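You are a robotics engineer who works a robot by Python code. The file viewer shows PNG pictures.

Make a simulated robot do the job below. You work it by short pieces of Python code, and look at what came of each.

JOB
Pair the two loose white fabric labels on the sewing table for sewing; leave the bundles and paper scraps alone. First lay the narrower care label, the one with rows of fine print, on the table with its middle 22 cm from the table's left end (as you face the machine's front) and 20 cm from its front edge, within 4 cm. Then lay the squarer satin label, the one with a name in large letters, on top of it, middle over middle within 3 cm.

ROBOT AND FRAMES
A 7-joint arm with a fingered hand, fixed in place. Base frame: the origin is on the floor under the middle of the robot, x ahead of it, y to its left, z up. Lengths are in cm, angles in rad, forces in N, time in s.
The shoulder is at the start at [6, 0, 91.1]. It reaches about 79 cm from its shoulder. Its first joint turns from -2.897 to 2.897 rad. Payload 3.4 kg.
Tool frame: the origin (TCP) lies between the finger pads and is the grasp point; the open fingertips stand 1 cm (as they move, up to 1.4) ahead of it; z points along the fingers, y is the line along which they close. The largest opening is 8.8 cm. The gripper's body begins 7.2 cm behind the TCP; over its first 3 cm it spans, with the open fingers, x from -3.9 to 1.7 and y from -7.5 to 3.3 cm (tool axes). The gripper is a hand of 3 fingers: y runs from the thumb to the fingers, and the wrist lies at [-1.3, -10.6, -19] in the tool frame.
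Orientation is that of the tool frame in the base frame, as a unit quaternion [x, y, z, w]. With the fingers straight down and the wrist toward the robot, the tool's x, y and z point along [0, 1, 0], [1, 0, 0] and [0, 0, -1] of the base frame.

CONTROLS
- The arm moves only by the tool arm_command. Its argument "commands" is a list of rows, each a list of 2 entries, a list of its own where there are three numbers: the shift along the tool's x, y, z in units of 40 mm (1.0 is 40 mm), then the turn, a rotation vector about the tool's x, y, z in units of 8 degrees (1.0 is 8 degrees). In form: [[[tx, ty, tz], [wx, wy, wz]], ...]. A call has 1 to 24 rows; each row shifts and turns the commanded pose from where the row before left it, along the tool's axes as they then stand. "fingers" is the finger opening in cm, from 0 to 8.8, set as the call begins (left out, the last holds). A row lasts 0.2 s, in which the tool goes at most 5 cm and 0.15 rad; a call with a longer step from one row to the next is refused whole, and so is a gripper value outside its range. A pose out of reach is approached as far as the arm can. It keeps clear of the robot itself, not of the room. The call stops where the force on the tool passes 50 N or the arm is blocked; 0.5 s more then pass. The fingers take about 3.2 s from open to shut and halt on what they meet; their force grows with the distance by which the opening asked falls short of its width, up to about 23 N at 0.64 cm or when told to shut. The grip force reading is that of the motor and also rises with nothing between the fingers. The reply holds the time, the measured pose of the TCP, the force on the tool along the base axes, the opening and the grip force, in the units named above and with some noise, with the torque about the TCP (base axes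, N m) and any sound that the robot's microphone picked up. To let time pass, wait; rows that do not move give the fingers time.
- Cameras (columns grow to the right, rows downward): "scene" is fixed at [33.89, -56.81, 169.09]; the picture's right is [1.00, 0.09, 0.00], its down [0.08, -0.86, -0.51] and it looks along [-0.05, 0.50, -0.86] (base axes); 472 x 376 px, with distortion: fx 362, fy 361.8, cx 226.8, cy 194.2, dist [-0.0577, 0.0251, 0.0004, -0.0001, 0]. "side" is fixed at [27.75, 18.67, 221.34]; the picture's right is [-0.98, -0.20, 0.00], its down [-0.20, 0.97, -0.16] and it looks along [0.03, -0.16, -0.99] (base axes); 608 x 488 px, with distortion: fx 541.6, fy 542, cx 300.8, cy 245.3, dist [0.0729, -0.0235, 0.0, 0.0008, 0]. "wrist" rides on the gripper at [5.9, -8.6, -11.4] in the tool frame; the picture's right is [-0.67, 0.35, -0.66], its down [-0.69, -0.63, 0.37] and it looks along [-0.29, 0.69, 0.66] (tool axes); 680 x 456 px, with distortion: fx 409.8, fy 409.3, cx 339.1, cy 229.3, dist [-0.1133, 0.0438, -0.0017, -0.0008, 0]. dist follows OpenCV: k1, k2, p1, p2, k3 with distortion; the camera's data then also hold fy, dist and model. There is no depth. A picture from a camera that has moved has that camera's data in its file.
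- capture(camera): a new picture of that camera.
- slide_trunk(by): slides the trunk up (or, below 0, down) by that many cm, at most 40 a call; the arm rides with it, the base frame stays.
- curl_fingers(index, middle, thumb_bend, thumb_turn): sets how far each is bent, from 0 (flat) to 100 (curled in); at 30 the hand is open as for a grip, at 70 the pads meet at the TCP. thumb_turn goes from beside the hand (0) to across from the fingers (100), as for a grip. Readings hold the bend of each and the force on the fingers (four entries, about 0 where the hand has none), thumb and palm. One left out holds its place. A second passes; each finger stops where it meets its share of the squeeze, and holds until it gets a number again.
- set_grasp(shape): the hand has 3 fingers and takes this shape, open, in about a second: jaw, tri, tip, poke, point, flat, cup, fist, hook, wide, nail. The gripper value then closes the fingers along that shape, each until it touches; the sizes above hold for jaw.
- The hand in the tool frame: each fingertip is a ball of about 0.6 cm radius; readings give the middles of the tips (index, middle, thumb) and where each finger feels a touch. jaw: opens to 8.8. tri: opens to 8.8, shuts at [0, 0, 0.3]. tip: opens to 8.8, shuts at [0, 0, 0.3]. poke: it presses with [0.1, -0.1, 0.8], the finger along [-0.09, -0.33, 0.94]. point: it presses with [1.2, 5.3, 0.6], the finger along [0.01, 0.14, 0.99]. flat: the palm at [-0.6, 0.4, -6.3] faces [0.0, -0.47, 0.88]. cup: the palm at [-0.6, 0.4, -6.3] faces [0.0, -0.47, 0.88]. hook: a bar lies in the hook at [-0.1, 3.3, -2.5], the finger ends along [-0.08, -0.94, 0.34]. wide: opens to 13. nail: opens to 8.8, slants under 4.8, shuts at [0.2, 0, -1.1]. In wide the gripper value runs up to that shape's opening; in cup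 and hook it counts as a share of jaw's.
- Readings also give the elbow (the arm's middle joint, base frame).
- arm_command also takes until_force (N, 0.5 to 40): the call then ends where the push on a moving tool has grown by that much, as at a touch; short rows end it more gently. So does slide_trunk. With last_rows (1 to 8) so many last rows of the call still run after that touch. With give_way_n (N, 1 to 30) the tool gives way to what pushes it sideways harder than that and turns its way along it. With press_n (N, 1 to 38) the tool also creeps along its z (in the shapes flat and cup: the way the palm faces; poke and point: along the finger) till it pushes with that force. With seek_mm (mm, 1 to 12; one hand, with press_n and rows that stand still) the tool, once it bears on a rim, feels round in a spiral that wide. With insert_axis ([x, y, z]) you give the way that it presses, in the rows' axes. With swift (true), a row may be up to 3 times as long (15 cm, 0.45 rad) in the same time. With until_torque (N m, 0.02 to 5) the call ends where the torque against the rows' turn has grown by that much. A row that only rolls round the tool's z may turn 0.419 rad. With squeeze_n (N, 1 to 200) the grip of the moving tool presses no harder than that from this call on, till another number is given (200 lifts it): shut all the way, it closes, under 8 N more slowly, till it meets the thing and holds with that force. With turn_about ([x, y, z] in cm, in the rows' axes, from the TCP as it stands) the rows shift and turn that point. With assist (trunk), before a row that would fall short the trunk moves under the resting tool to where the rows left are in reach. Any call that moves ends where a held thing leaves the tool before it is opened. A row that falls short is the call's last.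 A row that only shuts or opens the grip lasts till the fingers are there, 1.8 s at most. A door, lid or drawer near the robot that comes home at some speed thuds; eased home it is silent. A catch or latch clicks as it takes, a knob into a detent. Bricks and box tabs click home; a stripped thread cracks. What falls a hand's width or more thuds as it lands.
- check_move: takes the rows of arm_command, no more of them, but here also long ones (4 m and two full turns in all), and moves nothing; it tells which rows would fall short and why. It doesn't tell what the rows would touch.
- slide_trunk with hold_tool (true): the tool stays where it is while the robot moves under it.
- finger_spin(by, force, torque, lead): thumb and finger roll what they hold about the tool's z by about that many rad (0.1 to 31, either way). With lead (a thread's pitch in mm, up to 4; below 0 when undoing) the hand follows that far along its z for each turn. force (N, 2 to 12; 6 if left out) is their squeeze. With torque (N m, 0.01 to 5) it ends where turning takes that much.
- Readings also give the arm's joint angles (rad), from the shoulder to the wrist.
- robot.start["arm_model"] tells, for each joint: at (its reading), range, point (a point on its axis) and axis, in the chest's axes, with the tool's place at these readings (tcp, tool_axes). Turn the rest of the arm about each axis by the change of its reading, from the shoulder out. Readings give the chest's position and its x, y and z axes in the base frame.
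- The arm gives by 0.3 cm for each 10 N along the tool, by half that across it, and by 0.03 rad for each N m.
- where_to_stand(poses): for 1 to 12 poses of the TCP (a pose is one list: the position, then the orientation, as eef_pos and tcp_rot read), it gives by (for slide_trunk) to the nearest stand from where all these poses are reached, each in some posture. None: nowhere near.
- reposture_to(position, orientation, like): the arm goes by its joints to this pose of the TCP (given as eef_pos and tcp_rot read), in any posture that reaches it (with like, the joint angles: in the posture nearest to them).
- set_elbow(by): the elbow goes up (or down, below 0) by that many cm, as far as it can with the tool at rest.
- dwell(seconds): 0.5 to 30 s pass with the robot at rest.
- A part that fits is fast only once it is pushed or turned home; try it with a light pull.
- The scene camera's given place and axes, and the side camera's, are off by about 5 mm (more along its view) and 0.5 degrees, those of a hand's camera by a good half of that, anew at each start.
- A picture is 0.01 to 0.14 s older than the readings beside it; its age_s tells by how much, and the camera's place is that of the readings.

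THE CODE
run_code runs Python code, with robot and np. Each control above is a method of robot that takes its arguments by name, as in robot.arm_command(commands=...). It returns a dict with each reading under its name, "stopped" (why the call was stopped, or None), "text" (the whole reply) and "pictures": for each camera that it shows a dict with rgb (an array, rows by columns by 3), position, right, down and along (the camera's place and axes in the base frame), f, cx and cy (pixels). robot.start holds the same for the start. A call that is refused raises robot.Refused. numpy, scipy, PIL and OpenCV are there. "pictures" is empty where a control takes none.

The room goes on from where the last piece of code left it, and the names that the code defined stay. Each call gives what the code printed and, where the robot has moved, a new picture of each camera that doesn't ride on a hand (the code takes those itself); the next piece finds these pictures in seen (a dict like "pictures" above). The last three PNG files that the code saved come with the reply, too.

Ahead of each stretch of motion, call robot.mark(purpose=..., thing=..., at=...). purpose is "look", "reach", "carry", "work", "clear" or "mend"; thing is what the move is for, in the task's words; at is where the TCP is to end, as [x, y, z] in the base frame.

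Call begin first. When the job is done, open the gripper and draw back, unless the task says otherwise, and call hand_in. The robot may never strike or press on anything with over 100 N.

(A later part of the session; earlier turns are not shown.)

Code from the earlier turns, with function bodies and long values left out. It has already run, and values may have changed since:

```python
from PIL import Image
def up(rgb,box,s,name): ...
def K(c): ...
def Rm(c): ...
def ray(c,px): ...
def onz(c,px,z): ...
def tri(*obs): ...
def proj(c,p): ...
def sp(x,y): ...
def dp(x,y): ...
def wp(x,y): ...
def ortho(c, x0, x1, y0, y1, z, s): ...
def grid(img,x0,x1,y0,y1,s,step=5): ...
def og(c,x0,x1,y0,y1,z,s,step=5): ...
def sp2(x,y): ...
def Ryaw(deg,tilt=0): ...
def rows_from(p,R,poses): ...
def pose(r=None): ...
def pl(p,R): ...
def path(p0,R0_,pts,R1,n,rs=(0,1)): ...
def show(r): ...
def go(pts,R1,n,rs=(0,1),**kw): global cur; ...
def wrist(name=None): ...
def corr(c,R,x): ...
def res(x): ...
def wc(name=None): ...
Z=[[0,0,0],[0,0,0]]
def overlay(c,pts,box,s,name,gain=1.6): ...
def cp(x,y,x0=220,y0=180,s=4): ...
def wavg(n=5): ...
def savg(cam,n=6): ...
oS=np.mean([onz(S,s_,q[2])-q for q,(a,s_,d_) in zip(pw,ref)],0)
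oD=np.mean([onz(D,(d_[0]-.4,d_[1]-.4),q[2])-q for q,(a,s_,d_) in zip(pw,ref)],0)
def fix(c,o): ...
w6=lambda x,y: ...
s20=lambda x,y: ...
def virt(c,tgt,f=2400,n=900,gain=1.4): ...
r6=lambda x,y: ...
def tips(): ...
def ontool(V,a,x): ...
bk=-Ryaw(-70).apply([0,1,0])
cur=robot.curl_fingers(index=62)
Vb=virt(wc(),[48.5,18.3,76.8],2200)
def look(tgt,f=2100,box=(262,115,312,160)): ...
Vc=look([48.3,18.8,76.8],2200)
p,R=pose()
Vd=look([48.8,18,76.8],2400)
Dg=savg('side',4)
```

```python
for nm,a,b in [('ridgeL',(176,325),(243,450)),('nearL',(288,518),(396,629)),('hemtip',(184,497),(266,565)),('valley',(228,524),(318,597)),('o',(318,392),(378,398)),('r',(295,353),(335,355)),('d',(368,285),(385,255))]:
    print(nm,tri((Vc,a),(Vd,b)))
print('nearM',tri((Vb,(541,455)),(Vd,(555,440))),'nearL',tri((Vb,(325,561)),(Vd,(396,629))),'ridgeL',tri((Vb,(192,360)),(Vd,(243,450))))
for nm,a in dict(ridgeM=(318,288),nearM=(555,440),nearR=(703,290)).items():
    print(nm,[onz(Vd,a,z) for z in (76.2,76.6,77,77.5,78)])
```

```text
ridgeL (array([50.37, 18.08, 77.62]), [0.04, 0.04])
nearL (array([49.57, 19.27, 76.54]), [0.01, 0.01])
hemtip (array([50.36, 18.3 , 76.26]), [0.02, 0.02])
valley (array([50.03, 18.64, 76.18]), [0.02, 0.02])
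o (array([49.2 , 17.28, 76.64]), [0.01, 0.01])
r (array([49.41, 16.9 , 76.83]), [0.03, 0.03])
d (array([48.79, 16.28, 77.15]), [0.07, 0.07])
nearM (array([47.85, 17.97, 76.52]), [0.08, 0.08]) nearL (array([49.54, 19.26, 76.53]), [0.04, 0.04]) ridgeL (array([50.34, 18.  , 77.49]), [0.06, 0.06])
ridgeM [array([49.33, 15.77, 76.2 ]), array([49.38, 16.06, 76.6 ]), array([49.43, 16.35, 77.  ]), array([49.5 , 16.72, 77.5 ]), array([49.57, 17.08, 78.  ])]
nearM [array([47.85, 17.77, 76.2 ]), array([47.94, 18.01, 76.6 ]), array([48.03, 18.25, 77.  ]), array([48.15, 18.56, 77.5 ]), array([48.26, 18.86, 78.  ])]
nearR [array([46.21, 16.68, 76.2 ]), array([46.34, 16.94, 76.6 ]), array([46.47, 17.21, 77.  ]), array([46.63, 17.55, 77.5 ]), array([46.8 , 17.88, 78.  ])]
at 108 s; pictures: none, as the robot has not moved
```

```python
Df=fix(Dg,oD); d18=lambda x,y: cp(x,y,205,295,18)
print('nearR',tri((Vd,(703,290)),(Df,d18(467,380))),[onz(Df,d18(440,210),z) for z in (77,78)])
p,R=pose(); Q=Ryaw(25,-15); g=[47.3,16.7,80.6]
ck=robot.check_move(commands=rows_from(p,R,path(p,R,[g],Q,18)+[([47.3,16.7,77.5],Q),([47.3,16.7,81],Ryaw(45,20)),([48,18,79.5],Ryaw(60,55)),([48,18,79.5],Ryaw(25,55))]))['text'];print(ck)
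if ck.startswith('every'):
    robot.mark(purpose='mend',thing='satin label',at=[47.4,16.8,77.6])
    r=go([g],Q,18,fingers=2.0); print(r['elbow'])
    Ve=look([48.2,17.3,77],2400)
```

```text
nearR (array([46.72, 17.75, 77.79]), [0.01, 0.01]) [array([47.75, 15.43, 77.  ]), array([47.62, 15.45, 78.  ])]
would fall short: row 21, 22 (row 21: joint 6 at its end (1 is at the shoulder); short by 0.5 cm and 0.157 rad; the last pose is in reach with the trunk moved by 10.0 cm; with assist the robot looks for a place from which the rows are in reach)
fingertips at the last pose, as now bent (base frame): [[48.2, 18.6, 78.2], [49.6, 17.7, 77.1], [47.3, 17.7, 80.0]]
at 108 s; pictures: scene, side
```

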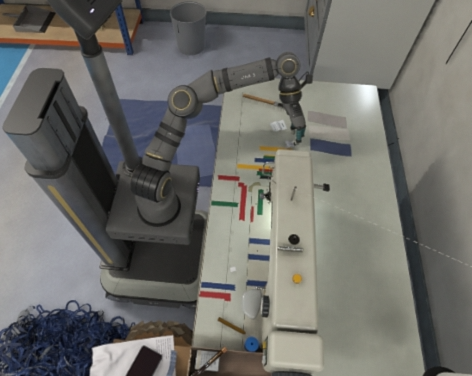

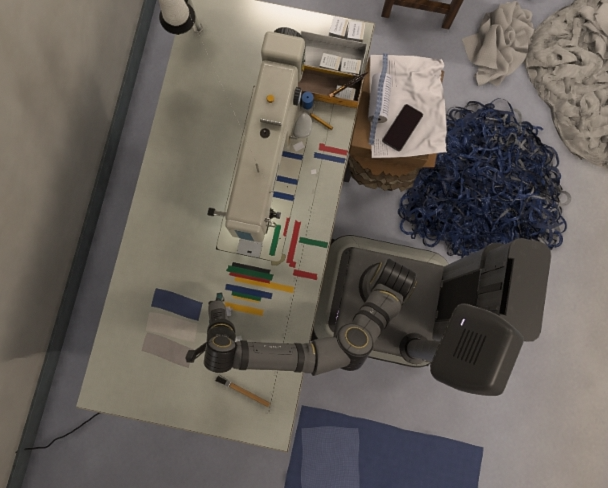

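```python
for yw,tl in ((25,45),(60,45),(75,55),(90,55),(90,65)):
    print(yw,tl,robot.check_move(commands=rows_from(p,R,[(g,Q),([47.3,16.7,77.5],Q),([47.3,16.7,81],Ryaw((25+yw)/2,20)),([47,17,79.8],Ryaw(yw,tl))]))['text'].split('\n')[0][:200])
robot.mark(purpose='mend',thing='satin label',at=[47.4,16.8,77.6])
r=go([g],Q,18,fingers=2.0); print(r['elbow'])
Ve=look([48.2,17.3,77],2400)
```

```text
25 45 every row is in reach
60 45 every row is in reach
75 55 every row is in reach
90 55 every row is in reach
90 65 every row is in reach
{'stopped': None, 'time_s': 111.7, 'eef_pos': [47.26, 16.66, 80.66], 'tcp_rot': [0.533, 0.836, 0.113, 0.071], 'force': [-0.2, 0.1, -0.2], 'gripper_width': 1.91, 'grip_force': 0.0, 'finger forces': [0.1, 0.1, 0.1, 0.0, 0.1, 0.1], 'fingertips': [[0.53, 1.65, 0.32], [-0.89, 1.64, 0.36], [-0.1, -1.62, 0.3]], 'joint angles': [0.36, -0.227, 0.59, 2.028, 0.604, 0.454, -0.586]}
[4.14, 3.1, 101.09]
tips [array([48.56, 17.85, 80.79]), array([49.16, 16.56, 80.74]), array([45.96, 15.94, 79.94])]
at 112 s; pictures: scene, side, a.png, b.png
```

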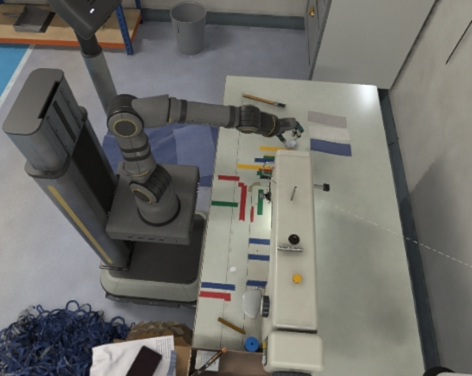

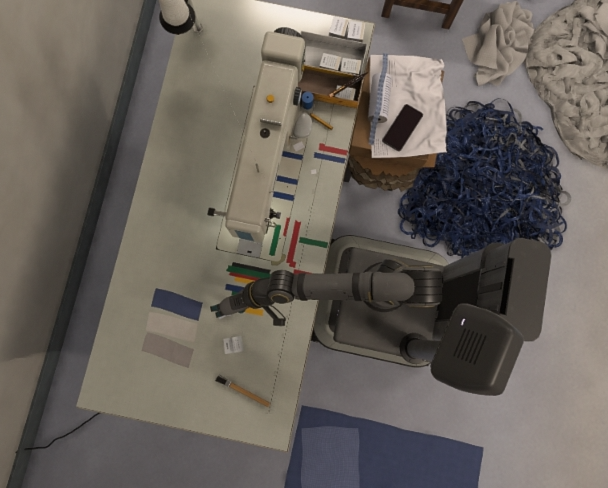

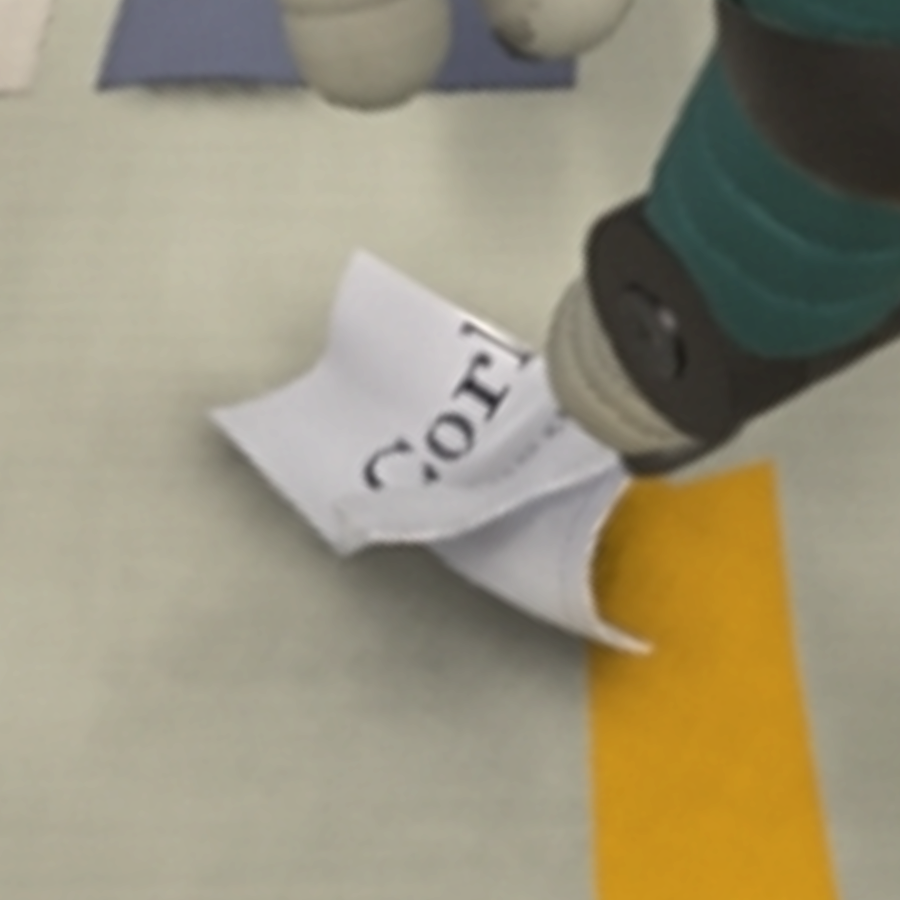

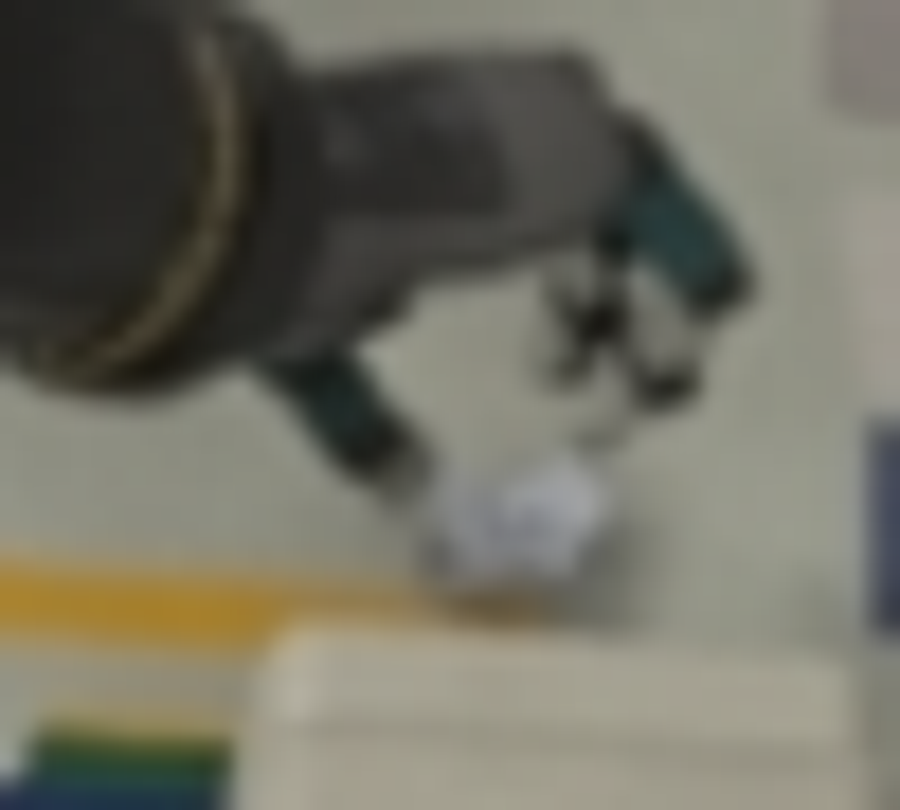

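```python
print('nearR',tri((Vd,(703,290)),(Ve,(340,556))),'nearL',tri((Vd,(396,629)),(Ve,(207,413))),'ridgeL',tri((Vd,(243,450)),(Ve,(358,248))),'o',tri((Vd,(378,398)),(Ve,(447,432))))
print('ridgeR',tri((Ve,(640,458)),(Df,d18(440,210))))
for nm,a in dict(farR=(653,652),valleyR=(598,615),mid=(592,560),ridgeR=(640,458),edge1=(500,597),edge2=(428,545)).items():
    print(nm,[onz(Ve,a,z) for z in (76.05,76.4,76.8,77.2,77.6,78)])
Sx=fix(savg('scene',10),oS); Dx=fix(savg('side',10),oD)
pts=[(onz(Ve,(653,652),z),(255,0,0)) for z in (76.05,76.4,76.8,77.2)]+[(onz(Ve,(640,458),z),(0,255,0)) for z in (76.8,77.2,77.6,78)]
Image.fromarray(np.hstack([overlay(Sx,pts,(278,132,303,155),28,None,1.3),overlay(Df,pts,(218,299,243,322),28,None,1.8)])).save('a.png')
overlay(Vd,pts,(0,0,900,900),1,'b.png',1.0); overlay(Vc,pts,(0,0,900,900),1,'c.png',1.0);
```

```text
nearR (array([46.6 , 17.88, 77.63]), [0.23, 0.23]) nearL (array([49.52, 19.23, 76.3 ]), [0.09, 0.09]) ridgeL (array([50.36, 17.99, 77.35]), [0.07, 0.07]) o (array([49.13, 17.25, 76.44]), [0.09, 0.09])
ridgeR (array([47.73, 15.66, 77.31]), [0.23, 0.23])
farR [array([46.97, 15.77, 76.05]), array([46.65, 15.82, 76.4 ]), array([46.27, 15.86, 76.8 ]), array([45.89, 15.91, 77.2 ]), array([45.52, 15.96, 77.6 ]), array([45.14, 16.  , 78.  ])]
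valleyR [array([47.36, 16.17, 76.05]), array([47.02, 16.2 , 76.4 ]), array([46.64, 16.24, 76.8 ]), array([46.25, 16.27, 77.2 ]), array([45.86, 16.31, 77.6 ]), array([45.47, 16.34, 78.  ])]
mid [array([47.96, 16.19, 76.05]), array([47.61, 16.22, 76.4 ]), array([47.2 , 16.25, 76.8 ]), array([46.8 , 16.29, 77.2 ]), array([46.39, 16.32, 77.6 ]), array([45.98, 16.36, 78.  ])]
ridgeR [array([49.15, 15.74, 76.05]), array([48.77, 15.78, 76.4 ]), array([48.33, 15.83, 76.8 ]), array([47.88, 15.88, 77.2 ]), array([47.44, 15.92, 77.6 ]), array([47.  , 15.97, 78.  ])]
edge1 [array([47.56, 16.92, 76.05]), array([47.21, 16.93, 76.4 ]), array([46.82, 16.94, 76.8 ]), array([46.43, 16.95, 77.2 ]), array([46.03, 16.97, 77.6 ]), array([45.64, 16.98, 78.  ])]
edge2 [array([48.14, 17.47, 76.05]), array([47.78, 17.47, 76.4 ]), array([47.36, 17.47, 76.8 ]), array([46.95, 17.46, 77.2 ]), array([46.54, 17.46, 77.6 ]), array([46.13, 17.45, 78.  ])]
at 112 s; pictures: a.png, b.png, c.png
```

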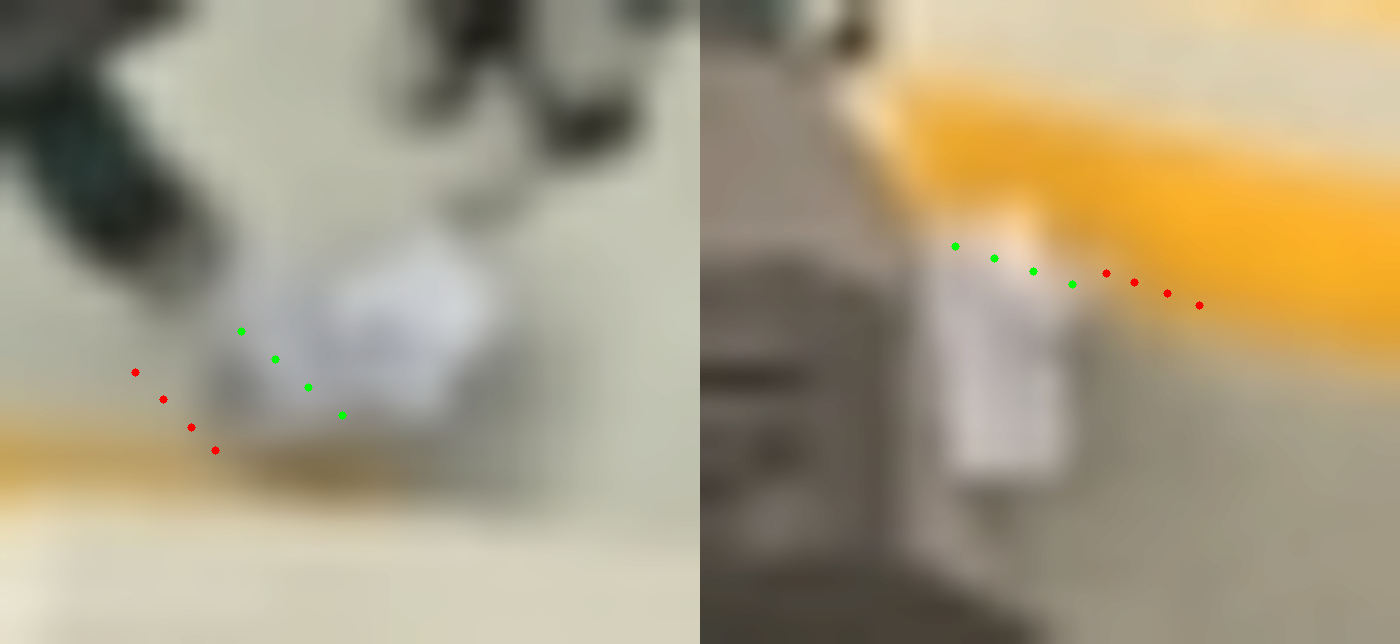

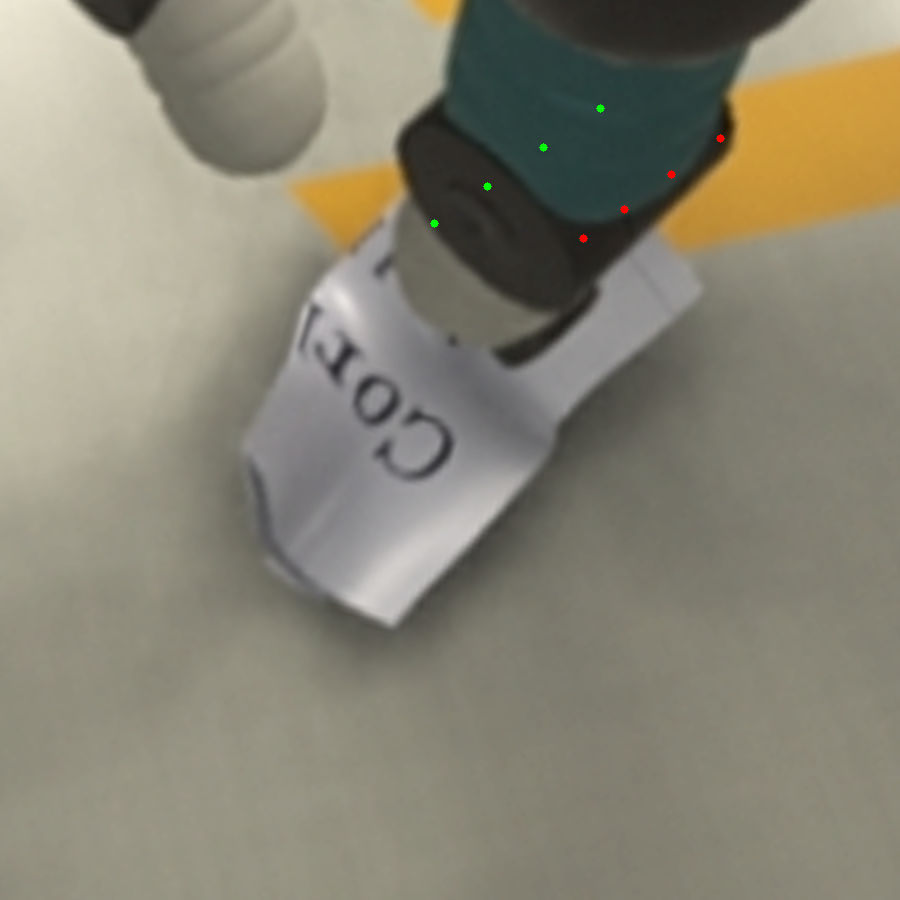

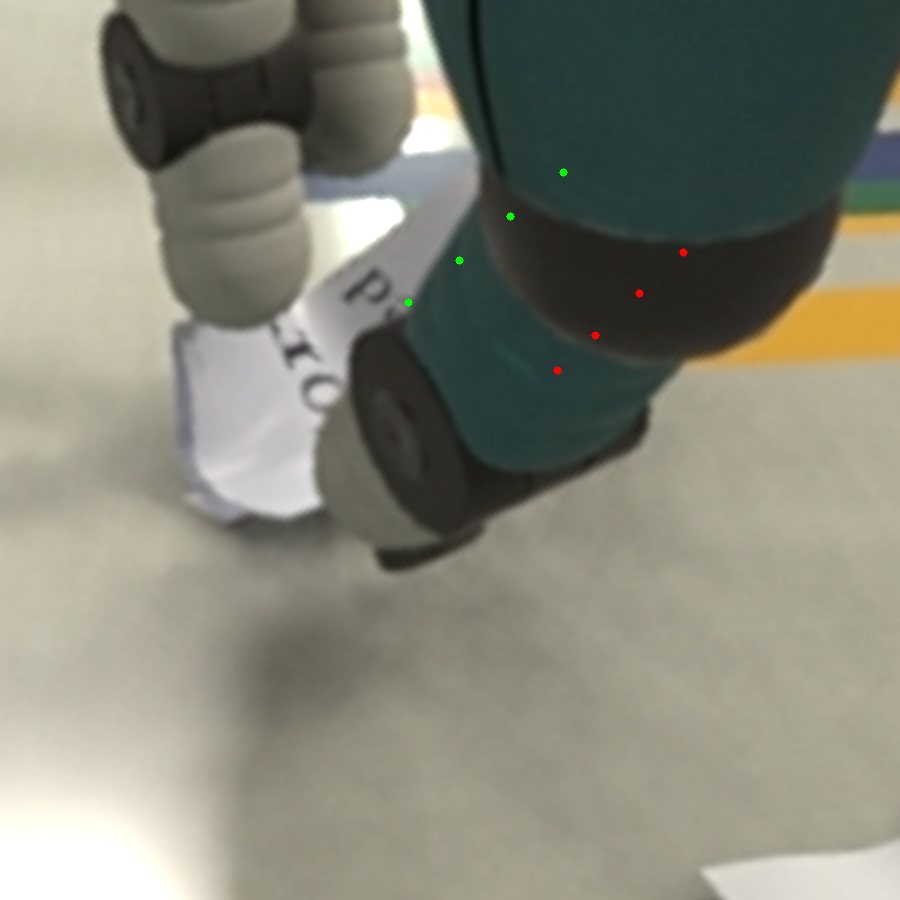

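```python
cur=robot.curl_fingers(index=64,middle=48,thumb_bend=54); show(cur)
it=np.array(cur['fingertips'][0]); Q=Ryaw(105,8)
g=np.array([47.15,17.6,79.6])-Q.apply(it); p,R=pose(); print(g)
ck=robot.check_move(commands=rows_from(p,R,path(p,R,[g],Q,16)+[(g-[0,0,3],Ryaw(105,18)),(g-[0,0,3],Ryaw(115,0))]))['text'];print(ck)
if ck.startswith('every'):
    r=go([g],Q,16); print(r['elbow'])
    Vf=look([47.8,17.2,77],2400)
```

```text
{'stopped': None, 'time_s': 113.1, 'eef_pos': [47.26, 16.65, 80.64], 'tcp_rot': [0.531, 0.837, 0.113, 0.071], 'force': [-0.1, 0.1, -0.9], 'gripper_width': 2.22, 'grip_force': 0.1, 'finger forces': [0.0, 0.1, 0.0, 0.0, 0.0, 0.1], 'fingertips': [[0.41, 1.19, 0.31], [-1.07, 2.44, 0.26], [-0.11, -2.36, 0.27]], 'joint angles': [0.36, -0.227, 0.588, 2.028, 0.606, 0.456, -0.59]}
[47.84 16.61 80.07]
every row is in reach
fingertips at the last pose, as now bent (base frame): [[46.8, 17.5, 76.8], [47.7, 19.3, 76.7], [48.9, 14.5, 76.8]]
{'stopped': None, 'time_s': 116.8, 'eef_pos': [47.93, 16.65, 80.06], 'tcp_rot': [-0.13, 0.989, -0.07, 0.007], 'force': [0.4, -0.2, -0.5], 'gripper_width': 2.2, 'grip_force': 0.0, 'finger forces': [0.1, 0.1, 0.1, 0.1, 0.0, 0.0], 'fingertips': [[0.41, 1.19, 0.31], [-1.07, 2.88, 0.26], [-0.11, -2.36, 0.27]], 'joint angles': [0.113, 0.525, 0.518, 1.073, 0.253, 1.562, -1.487]}
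[21.66, -0.04, 96.2]
tips [array([47.24, 17.64, 79.59]), array([48.23, 19.65, 79.39]), array([48.65, 14.38, 80.12])]
at 117 s; pictures: scene, side, a.png, b.png
```

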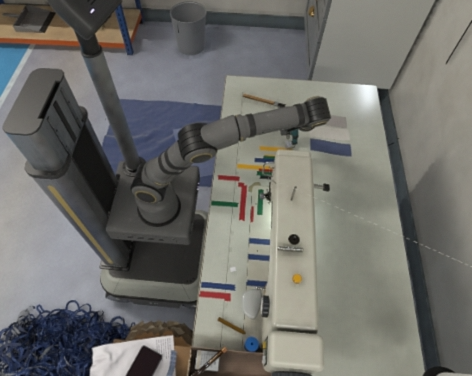

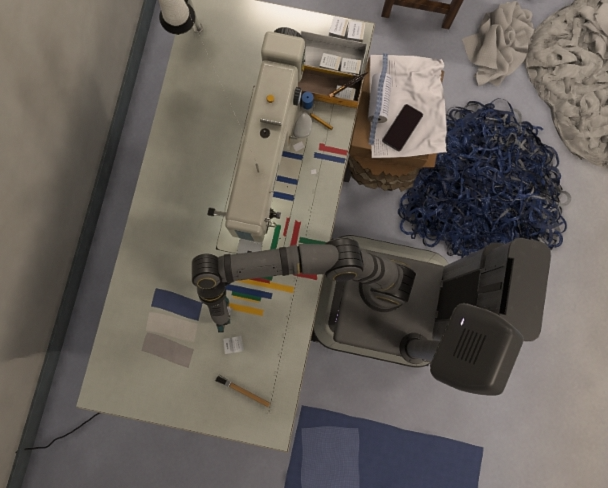

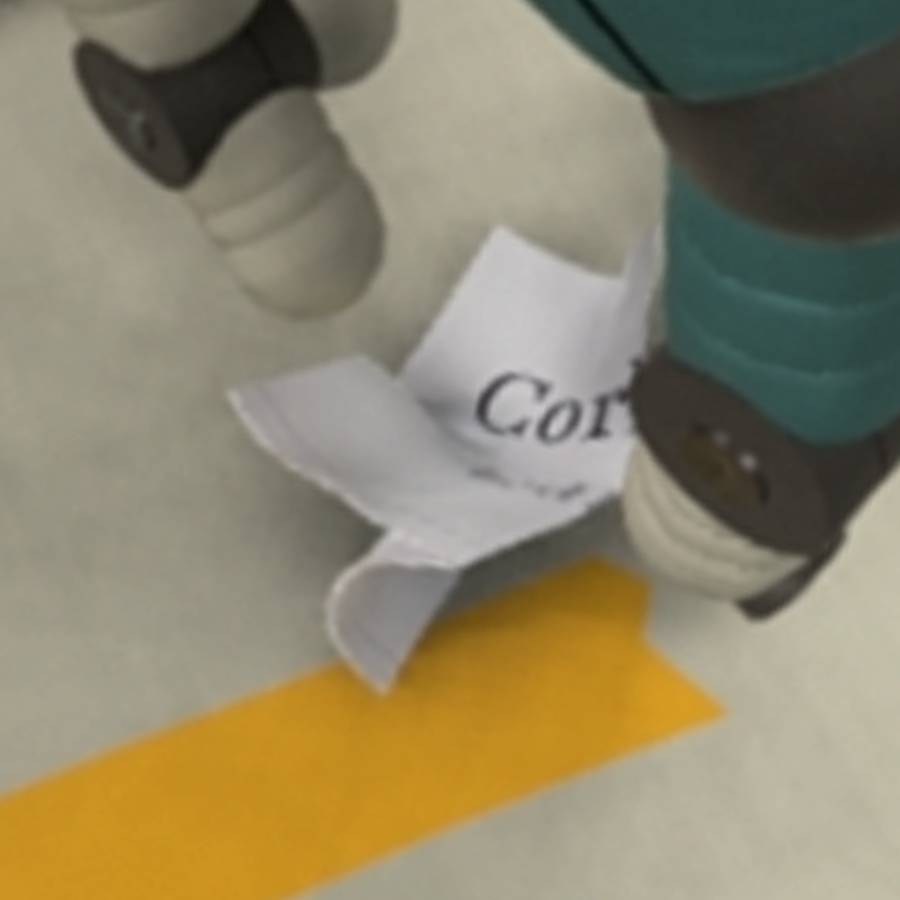

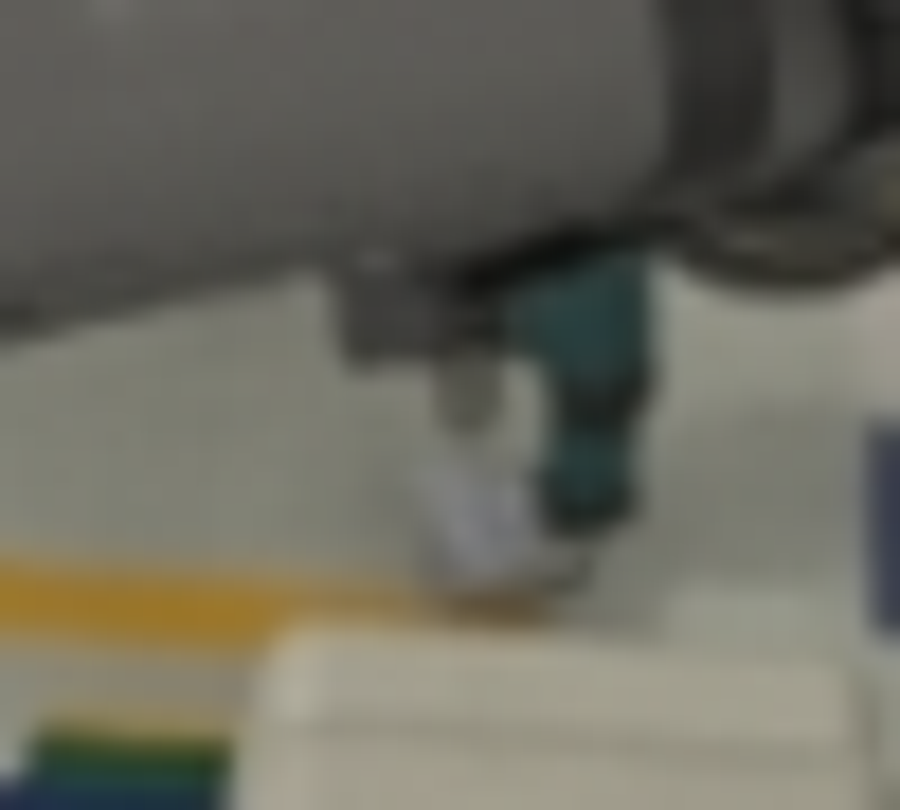

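```python
T={}
for nm,a,b in [('nearR',(340,556),(227,392)),('nearL',(207,413),(500,225)),('farR',(653,652),(385,695)),('o',(447,432),(558,424)),('tape',(775,461),(726,711)),('knee',(598,615),(330,605)),('ridgeR',(640,458),(458,567)),('near2',(335,500),(362,355))]:
    T[nm],e=tri((Ve,a),(Vf,b)); print(nm,T[nm],e,onz(Vf,b,T[nm][2]))
p,R=pose()
overlay(Vf,[(p+R.apply(t),(255,0,0)) for t in cur['fingertips']],(0,0,900,900),1,'b.png',1.0);
```

```text
nearR [46.37 18.04 77.62] [0.04, 0.04] [46.35 18.   77.62]
nearL [49.21 19.27 76.51] [0.01, 0.01] [49.22 19.29 76.51]
farR [46.63 15.81 76.4 ] [0.01, 0.01] [46.62 15.79 76.4 ]
o [48.78 17.3  76.64] [0.03, 0.03] [48.76 17.27 76.64]
tape [48.91 14.68 76.24] [0.01, 0.01] [48.91 14.68 76.24]
knee [46.41 16.29 77.07] [0.04, 0.04] [46.44 16.32 77.07]
ridgeR [47.28 15.92 77.72] [0.03, 0.03] [47.26 15.9  77.72]
near2 [47.49 18.16 77.15] [0.02, 0.02] [47.5  18.18 77.15]
at 117 s; pictures: b.png
```

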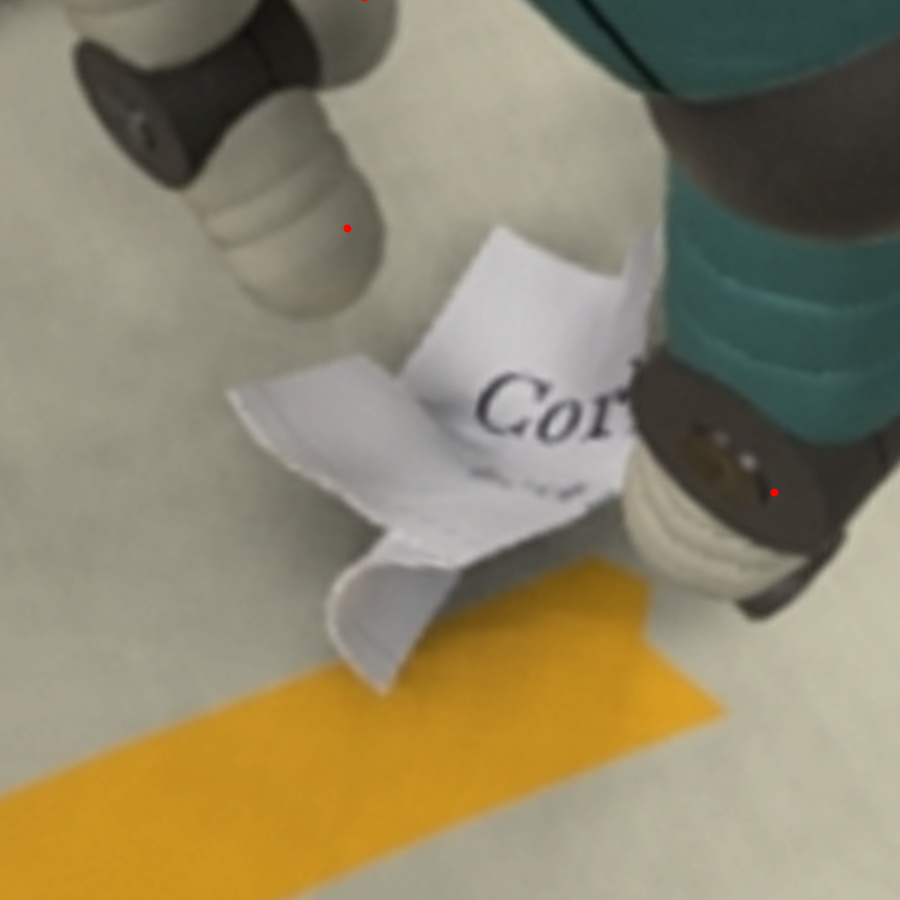

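```python
print([onz(Vf,b,z) for b,z in (((227,392),77.3),((362,355),76.85),((458,567),77.4),((385,695),76.05))])
it=np.array(cur['fingertips'][0]); Q=Ryaw(108,4)
g=np.array([47.28,17.85,76.6])-Q.apply(it); print(g)
robot.mark(purpose='mend',thing='satin label',at=list(map(float,g)))
r=go([g+[0,0,1.7],g],Q,10,(0,0.5),until_force=2.0)
Vg=look([47.5,17.0,76.8],2600)
```

```text
[array([46.41, 18.21, 77.3 ]), array([47.58, 18.37, 76.85]), array([47.34, 16.06, 77.4 ]), array([46.68, 15.95, 76.05])]
[48.03 16.87 76.99]
{'stopped': "stopped in row 10: the force on the tool changed by as much as was asked; the commanded pose now lies on the row's line, as far along as the tool got", 'time_s': 119.6, 'eef_pos': [47.97, 16.81, 77.21], 'tcp_rot': [-0.154, 0.987, -0.034, 0.007], 'force': [0.7, -0.7, 1.9], 'gripper_width': 2.2, 'grip_force': 1.2, 'finger forces': [0.1, 2.3, 0.0, 0.1, 0.0, 0.1], 'fingertips': [[0.41, 1.19, 0.31], [-0.95, 3.03, 0.34], [-0.11, -2.36, 0.27]], 'joint angles': [0.162, 0.548, 0.539, 1.157, 0.307, 1.503, -1.592]}
tips [array([47.23, 17.8 , 76.82]), array([47.96, 19.96, 76.66]), array([48.8 , 14.58, 77.1 ])]
at 120 s; pictures: scene, side, a.png, b.png
```

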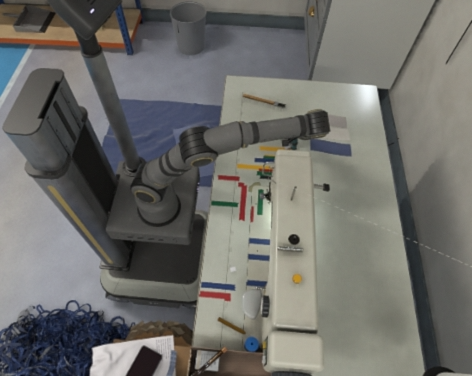

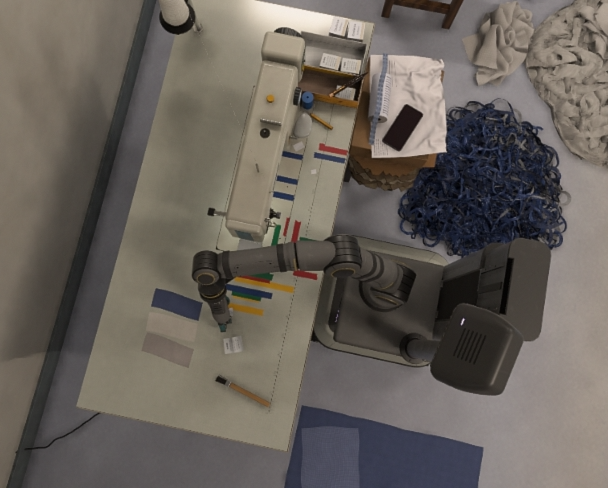

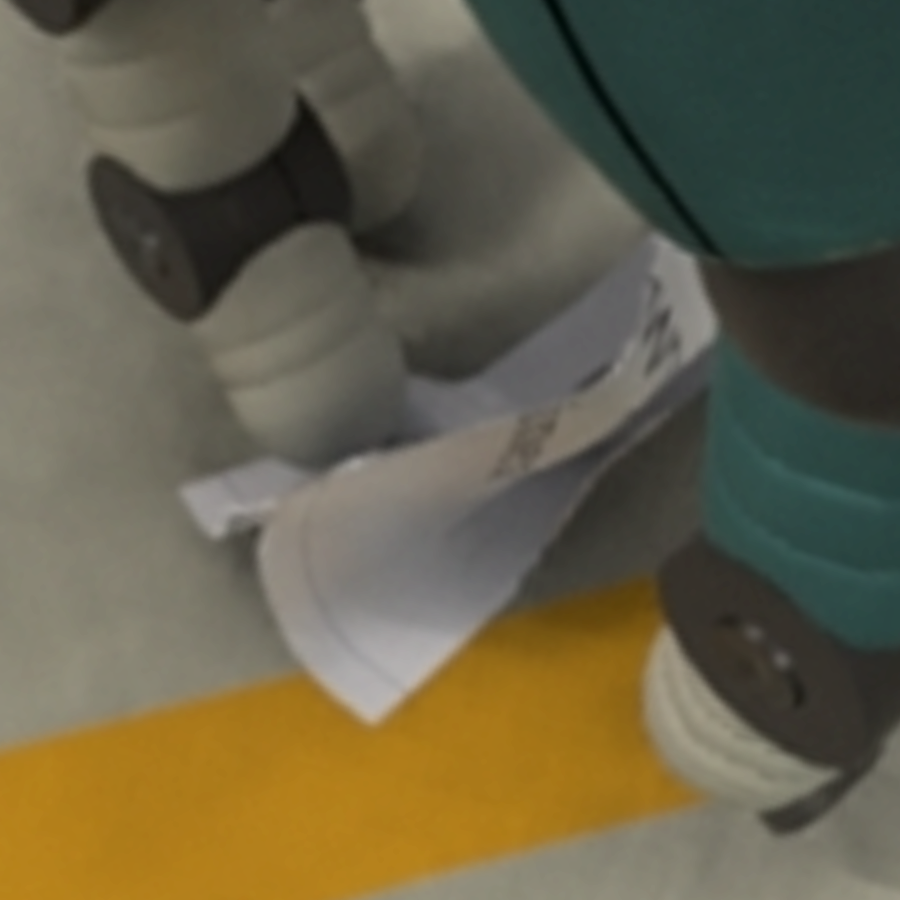

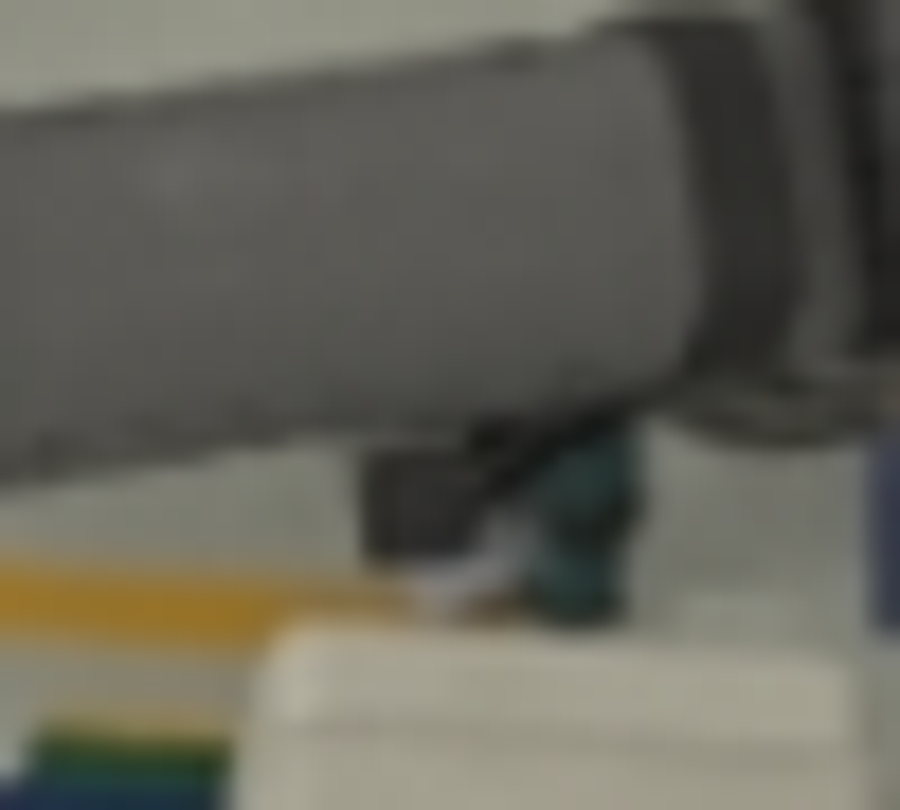

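```python
for nm,a in dict(farR=(373,725),edge=(520,590),edge2=(590,480),r1=(290,650),knee=(260,565),crest=(315,485),crestM=(560,400),nearR=(180,488),nr2=(215,540)).items():
    print(nm,[onz(Vg,a,z) for z in (76.05,76.5,77,77.5,78)])
Sx=fix(savg('scene',10),oS)
pts=[(onz(Vg,(373,725),z),(255,0,0)) for z in (76.05,76.5,77,77.5)]+[(onz(Vg,(520,590),z),(0,255,0)) for z in (76.05,76.5,77,77.5)]
overlay(Sx,pts,(276,135,301,158),32,'a.png',1.3);
```

```text
farR [array([46.6 , 15.73, 76.05]), array([46.52, 15.45, 76.5 ]), array([46.44, 15.14, 77.  ]), array([46.36, 14.83, 77.5 ]), array([46.27, 14.53, 78.  ])]
edge [array([47.75, 16.38, 76.05]), array([47.64, 16.08, 76.5 ]), array([47.51, 15.75, 77.  ]), array([47.38, 15.42, 77.5 ]), array([47.25, 15.08, 78.  ])]
edge2 [array([48.46, 17.05, 76.05]), array([48.32, 16.73, 76.5 ]), array([48.17, 16.37, 77.  ]), array([48.01, 16.01, 77.5 ]), array([47.86, 15.65, 78.  ])]
r1 [array([46.28, 16.4 , 76.05]), array([46.21, 16.1 , 76.5 ]), array([46.14, 15.76, 77.  ]), array([46.07, 15.43, 77.5 ]), array([46. , 15.1, 78. ])]
knee [array([46.28, 17.07, 76.05]), array([46.21, 16.75, 76.5 ]), array([46.14, 16.39, 77.  ]), array([46.07, 16.03, 77.5 ]), array([46.  , 15.67, 78.  ])]
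crest [array([46.78, 17.57, 76.05]), array([46.7 , 17.23, 76.5 ]), array([46.61, 16.85, 77.  ]), array([46.52, 16.47, 77.5 ]), array([46.43, 16.09, 78.  ])]
crestM [array([48.5 , 17.74, 76.05]), array([48.36, 17.39, 76.5 ]), array([48.21, 17.01, 77.  ]), array([48.05, 16.62, 77.5 ]), array([47.89, 16.24, 78.  ])]
nearR [array([45.96, 17.81, 76.05]), array([45.91, 17.46, 76.5 ]), array([45.85, 17.08, 77.  ]), array([45.79, 16.69, 77.5 ]), array([45.73, 16.3 , 78.  ])]
nr2 [array([46.06, 17.35, 76.05]), array([46.01, 17.01, 76.5 ]), array([45.94, 16.64, 77.  ]), array([45.88, 16.27, 77.5 ]), array([45.82, 15.9 , 78.  ])]
at 120 s; pictures: a.png
```

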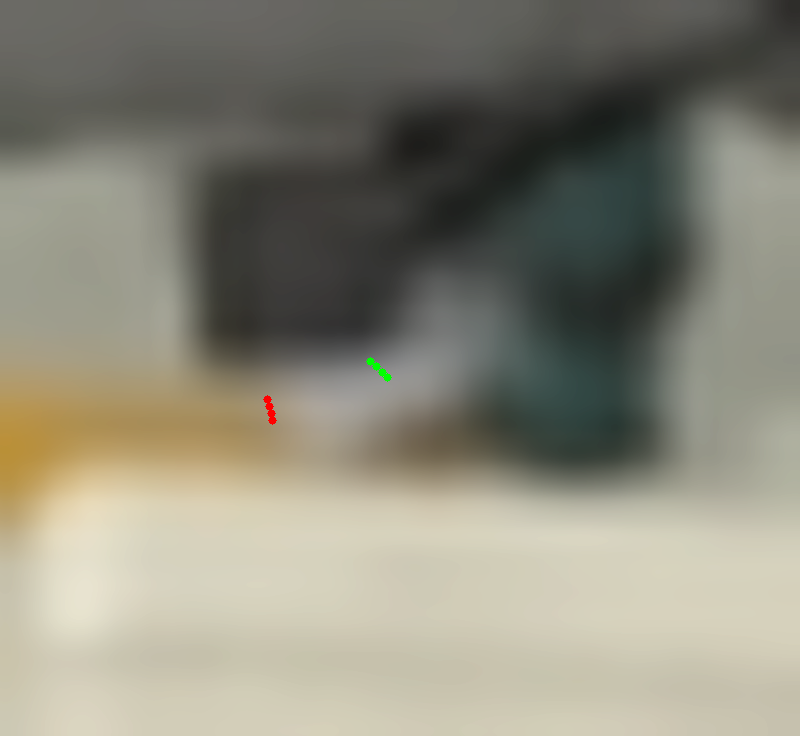

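```python
cur=robot.curl_fingers(middle=8,thumb_turn=82); show(cur); print(cur['bend'])
cur=robot.arm_command(commands=[Z]*3,press_n=3); show(cur)
Vh=look([47.5,17.0,76.8],2600)
```

```text
{'stopped': None, 'time_s': 121.0, 'eef_pos': [47.96, 16.82, 77.19], 'tcp_rot': [-0.154, 0.987, -0.034, 0.006], 'force': [-0.7, -0.5, 1.5], 'gripper_width': 2.28, 'grip_force': 0.7, 'finger forces': [0.1, 1.7, 0.0, 0.0, 0.0, 0.0], 'fingertips': [[0.41, 1.19, 0.31], [-0.74, 4.05, 0.29], [0.79, -2.42, 0.3]], 'joint angles': [0.162, 0.548, 0.539, 1.157, 0.305, 1.504, -1.592]}
[64.0, 39.0, 55.0, 95.0]
{'stopped': None, 'time_s': 122.3, 'eef_pos': [48.0, 16.71, 77.18], 'tcp_rot': [-0.154, 0.987, -0.034, 0.006], 'force': [0.4, 0.5, 1.4], 'gripper_width': 2.3, 'grip_force': 0.8, 'finger forces': [0.1, 0.8, 0.0, 0.0, 0.1, 0.0], 'fingertips': [[0.41, 1.19, 0.31], [-0.64, 5.17, 0.15], [1.14, -2.62, 0.19]], 'joint angles': [0.164, 0.546, 0.539, 1.161, 0.307, 1.503, -1.593]}
tips [array([47.25, 17.7 , 76.79]), array([47.04, 21.81, 76.67]), array([47.71, 13.86, 77.17])]
at 122 s; pictures: scene, side, a.png, b.png
```

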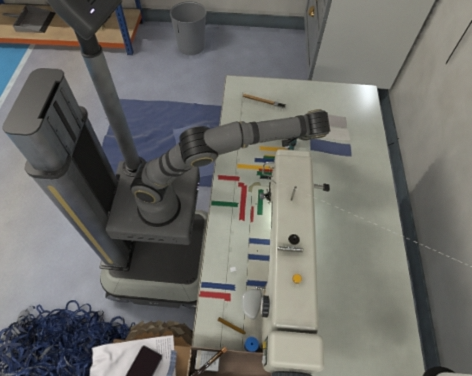

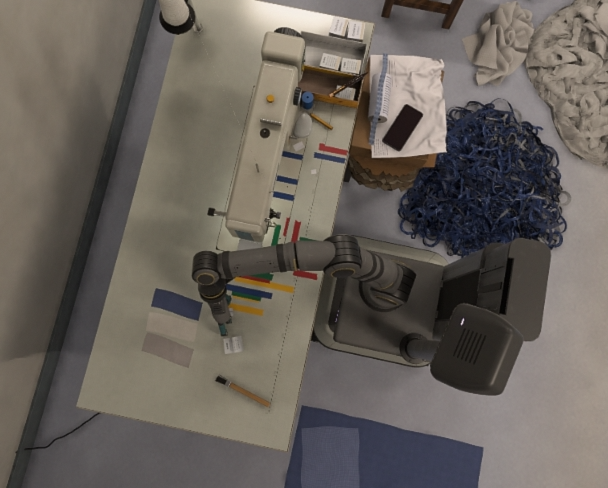

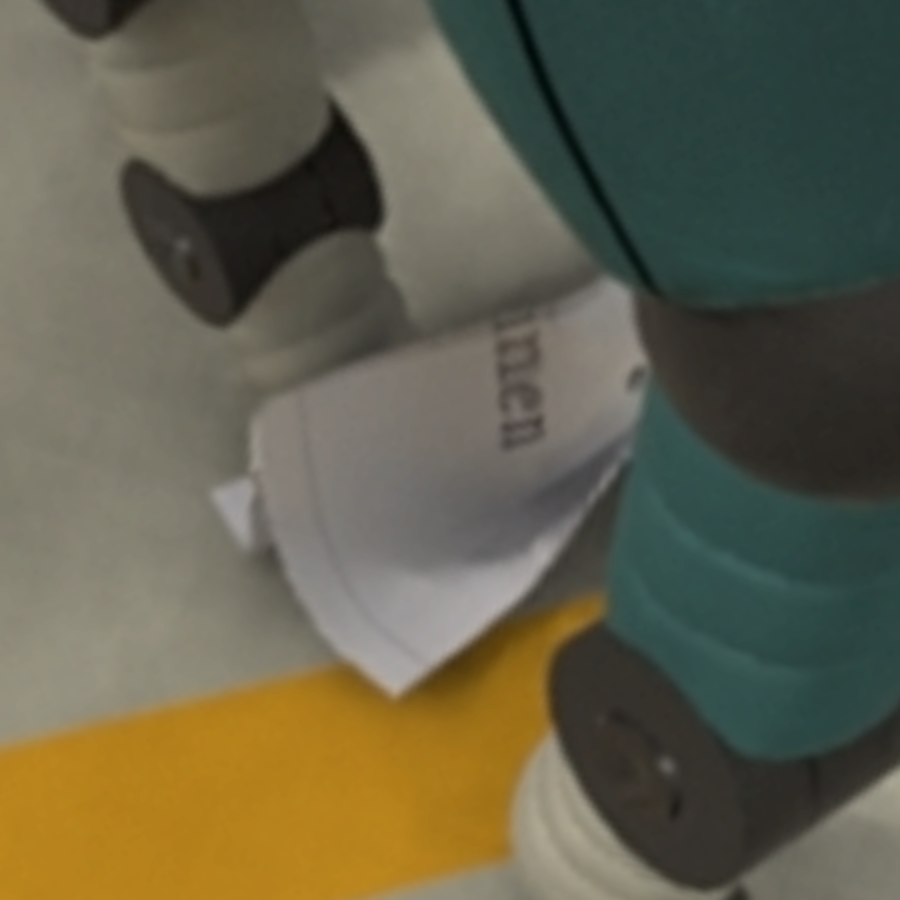

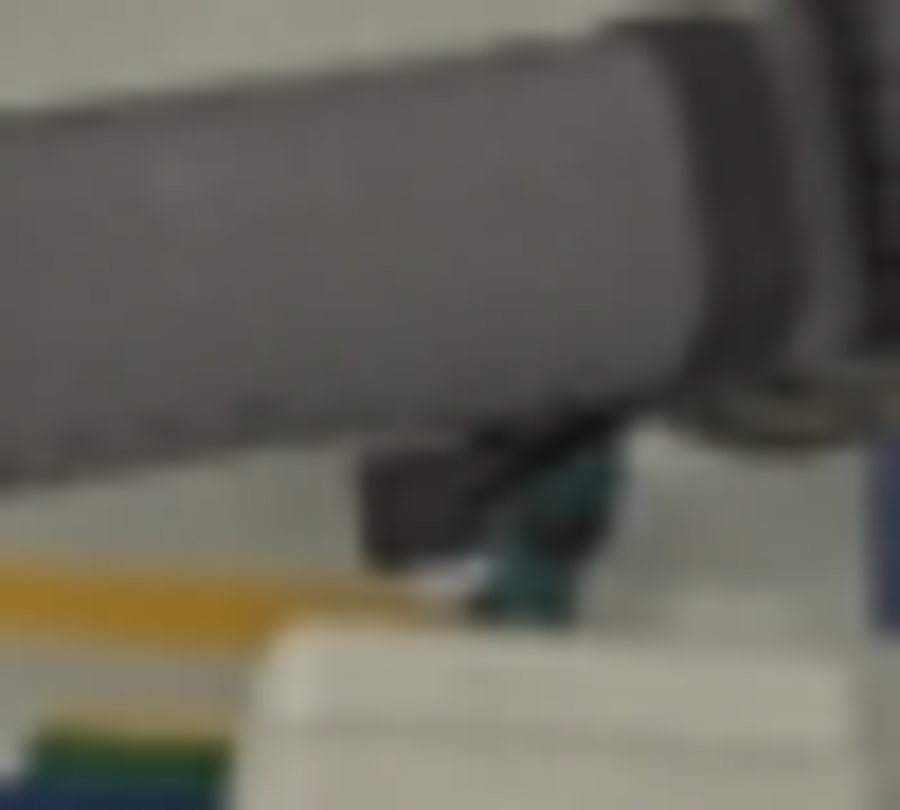

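```python
cur=robot.curl_fingers(thumb_bend=62,thumb_turn=80); show(cur); print(cur['bend'])
Vi=look([47.3,16.8,76.8],2400)
Dg=savg('side',4); up(Dg['rgb'],(200,305,260,365),14,'c.png')
```

```text
{'stopped': None, 'time_s': 123.9, 'eef_pos': [48.0, 16.75, 77.17], 'tcp_rot': [-0.155, 0.987, -0.035, 0.006], 'force': [-0.1, 0.2, 0.3], 'gripper_width': 1.6, 'grip_force': 0.1, 'finger forces': [0.0, 0.0, 0.0, 0.0, 0.0, 0.1], 'fingertips': [[0.41, 1.19, 0.31], [-0.84, 6.64, -0.31], [1.41, -1.8, 0.39]], 'joint angles': [0.162, 0.548, 0.539, 1.159, 0.304, 1.503, -1.592]}
[64.0, 19.0, 56.0, 92.0]
tips [array([47.25, 17.73, 76.78]), array([46.76, 23.33, 77.01]), array([47.22, 14.58, 76.91])]
at 124 s; pictures: scene, side, a.png, b.png, c.png
```

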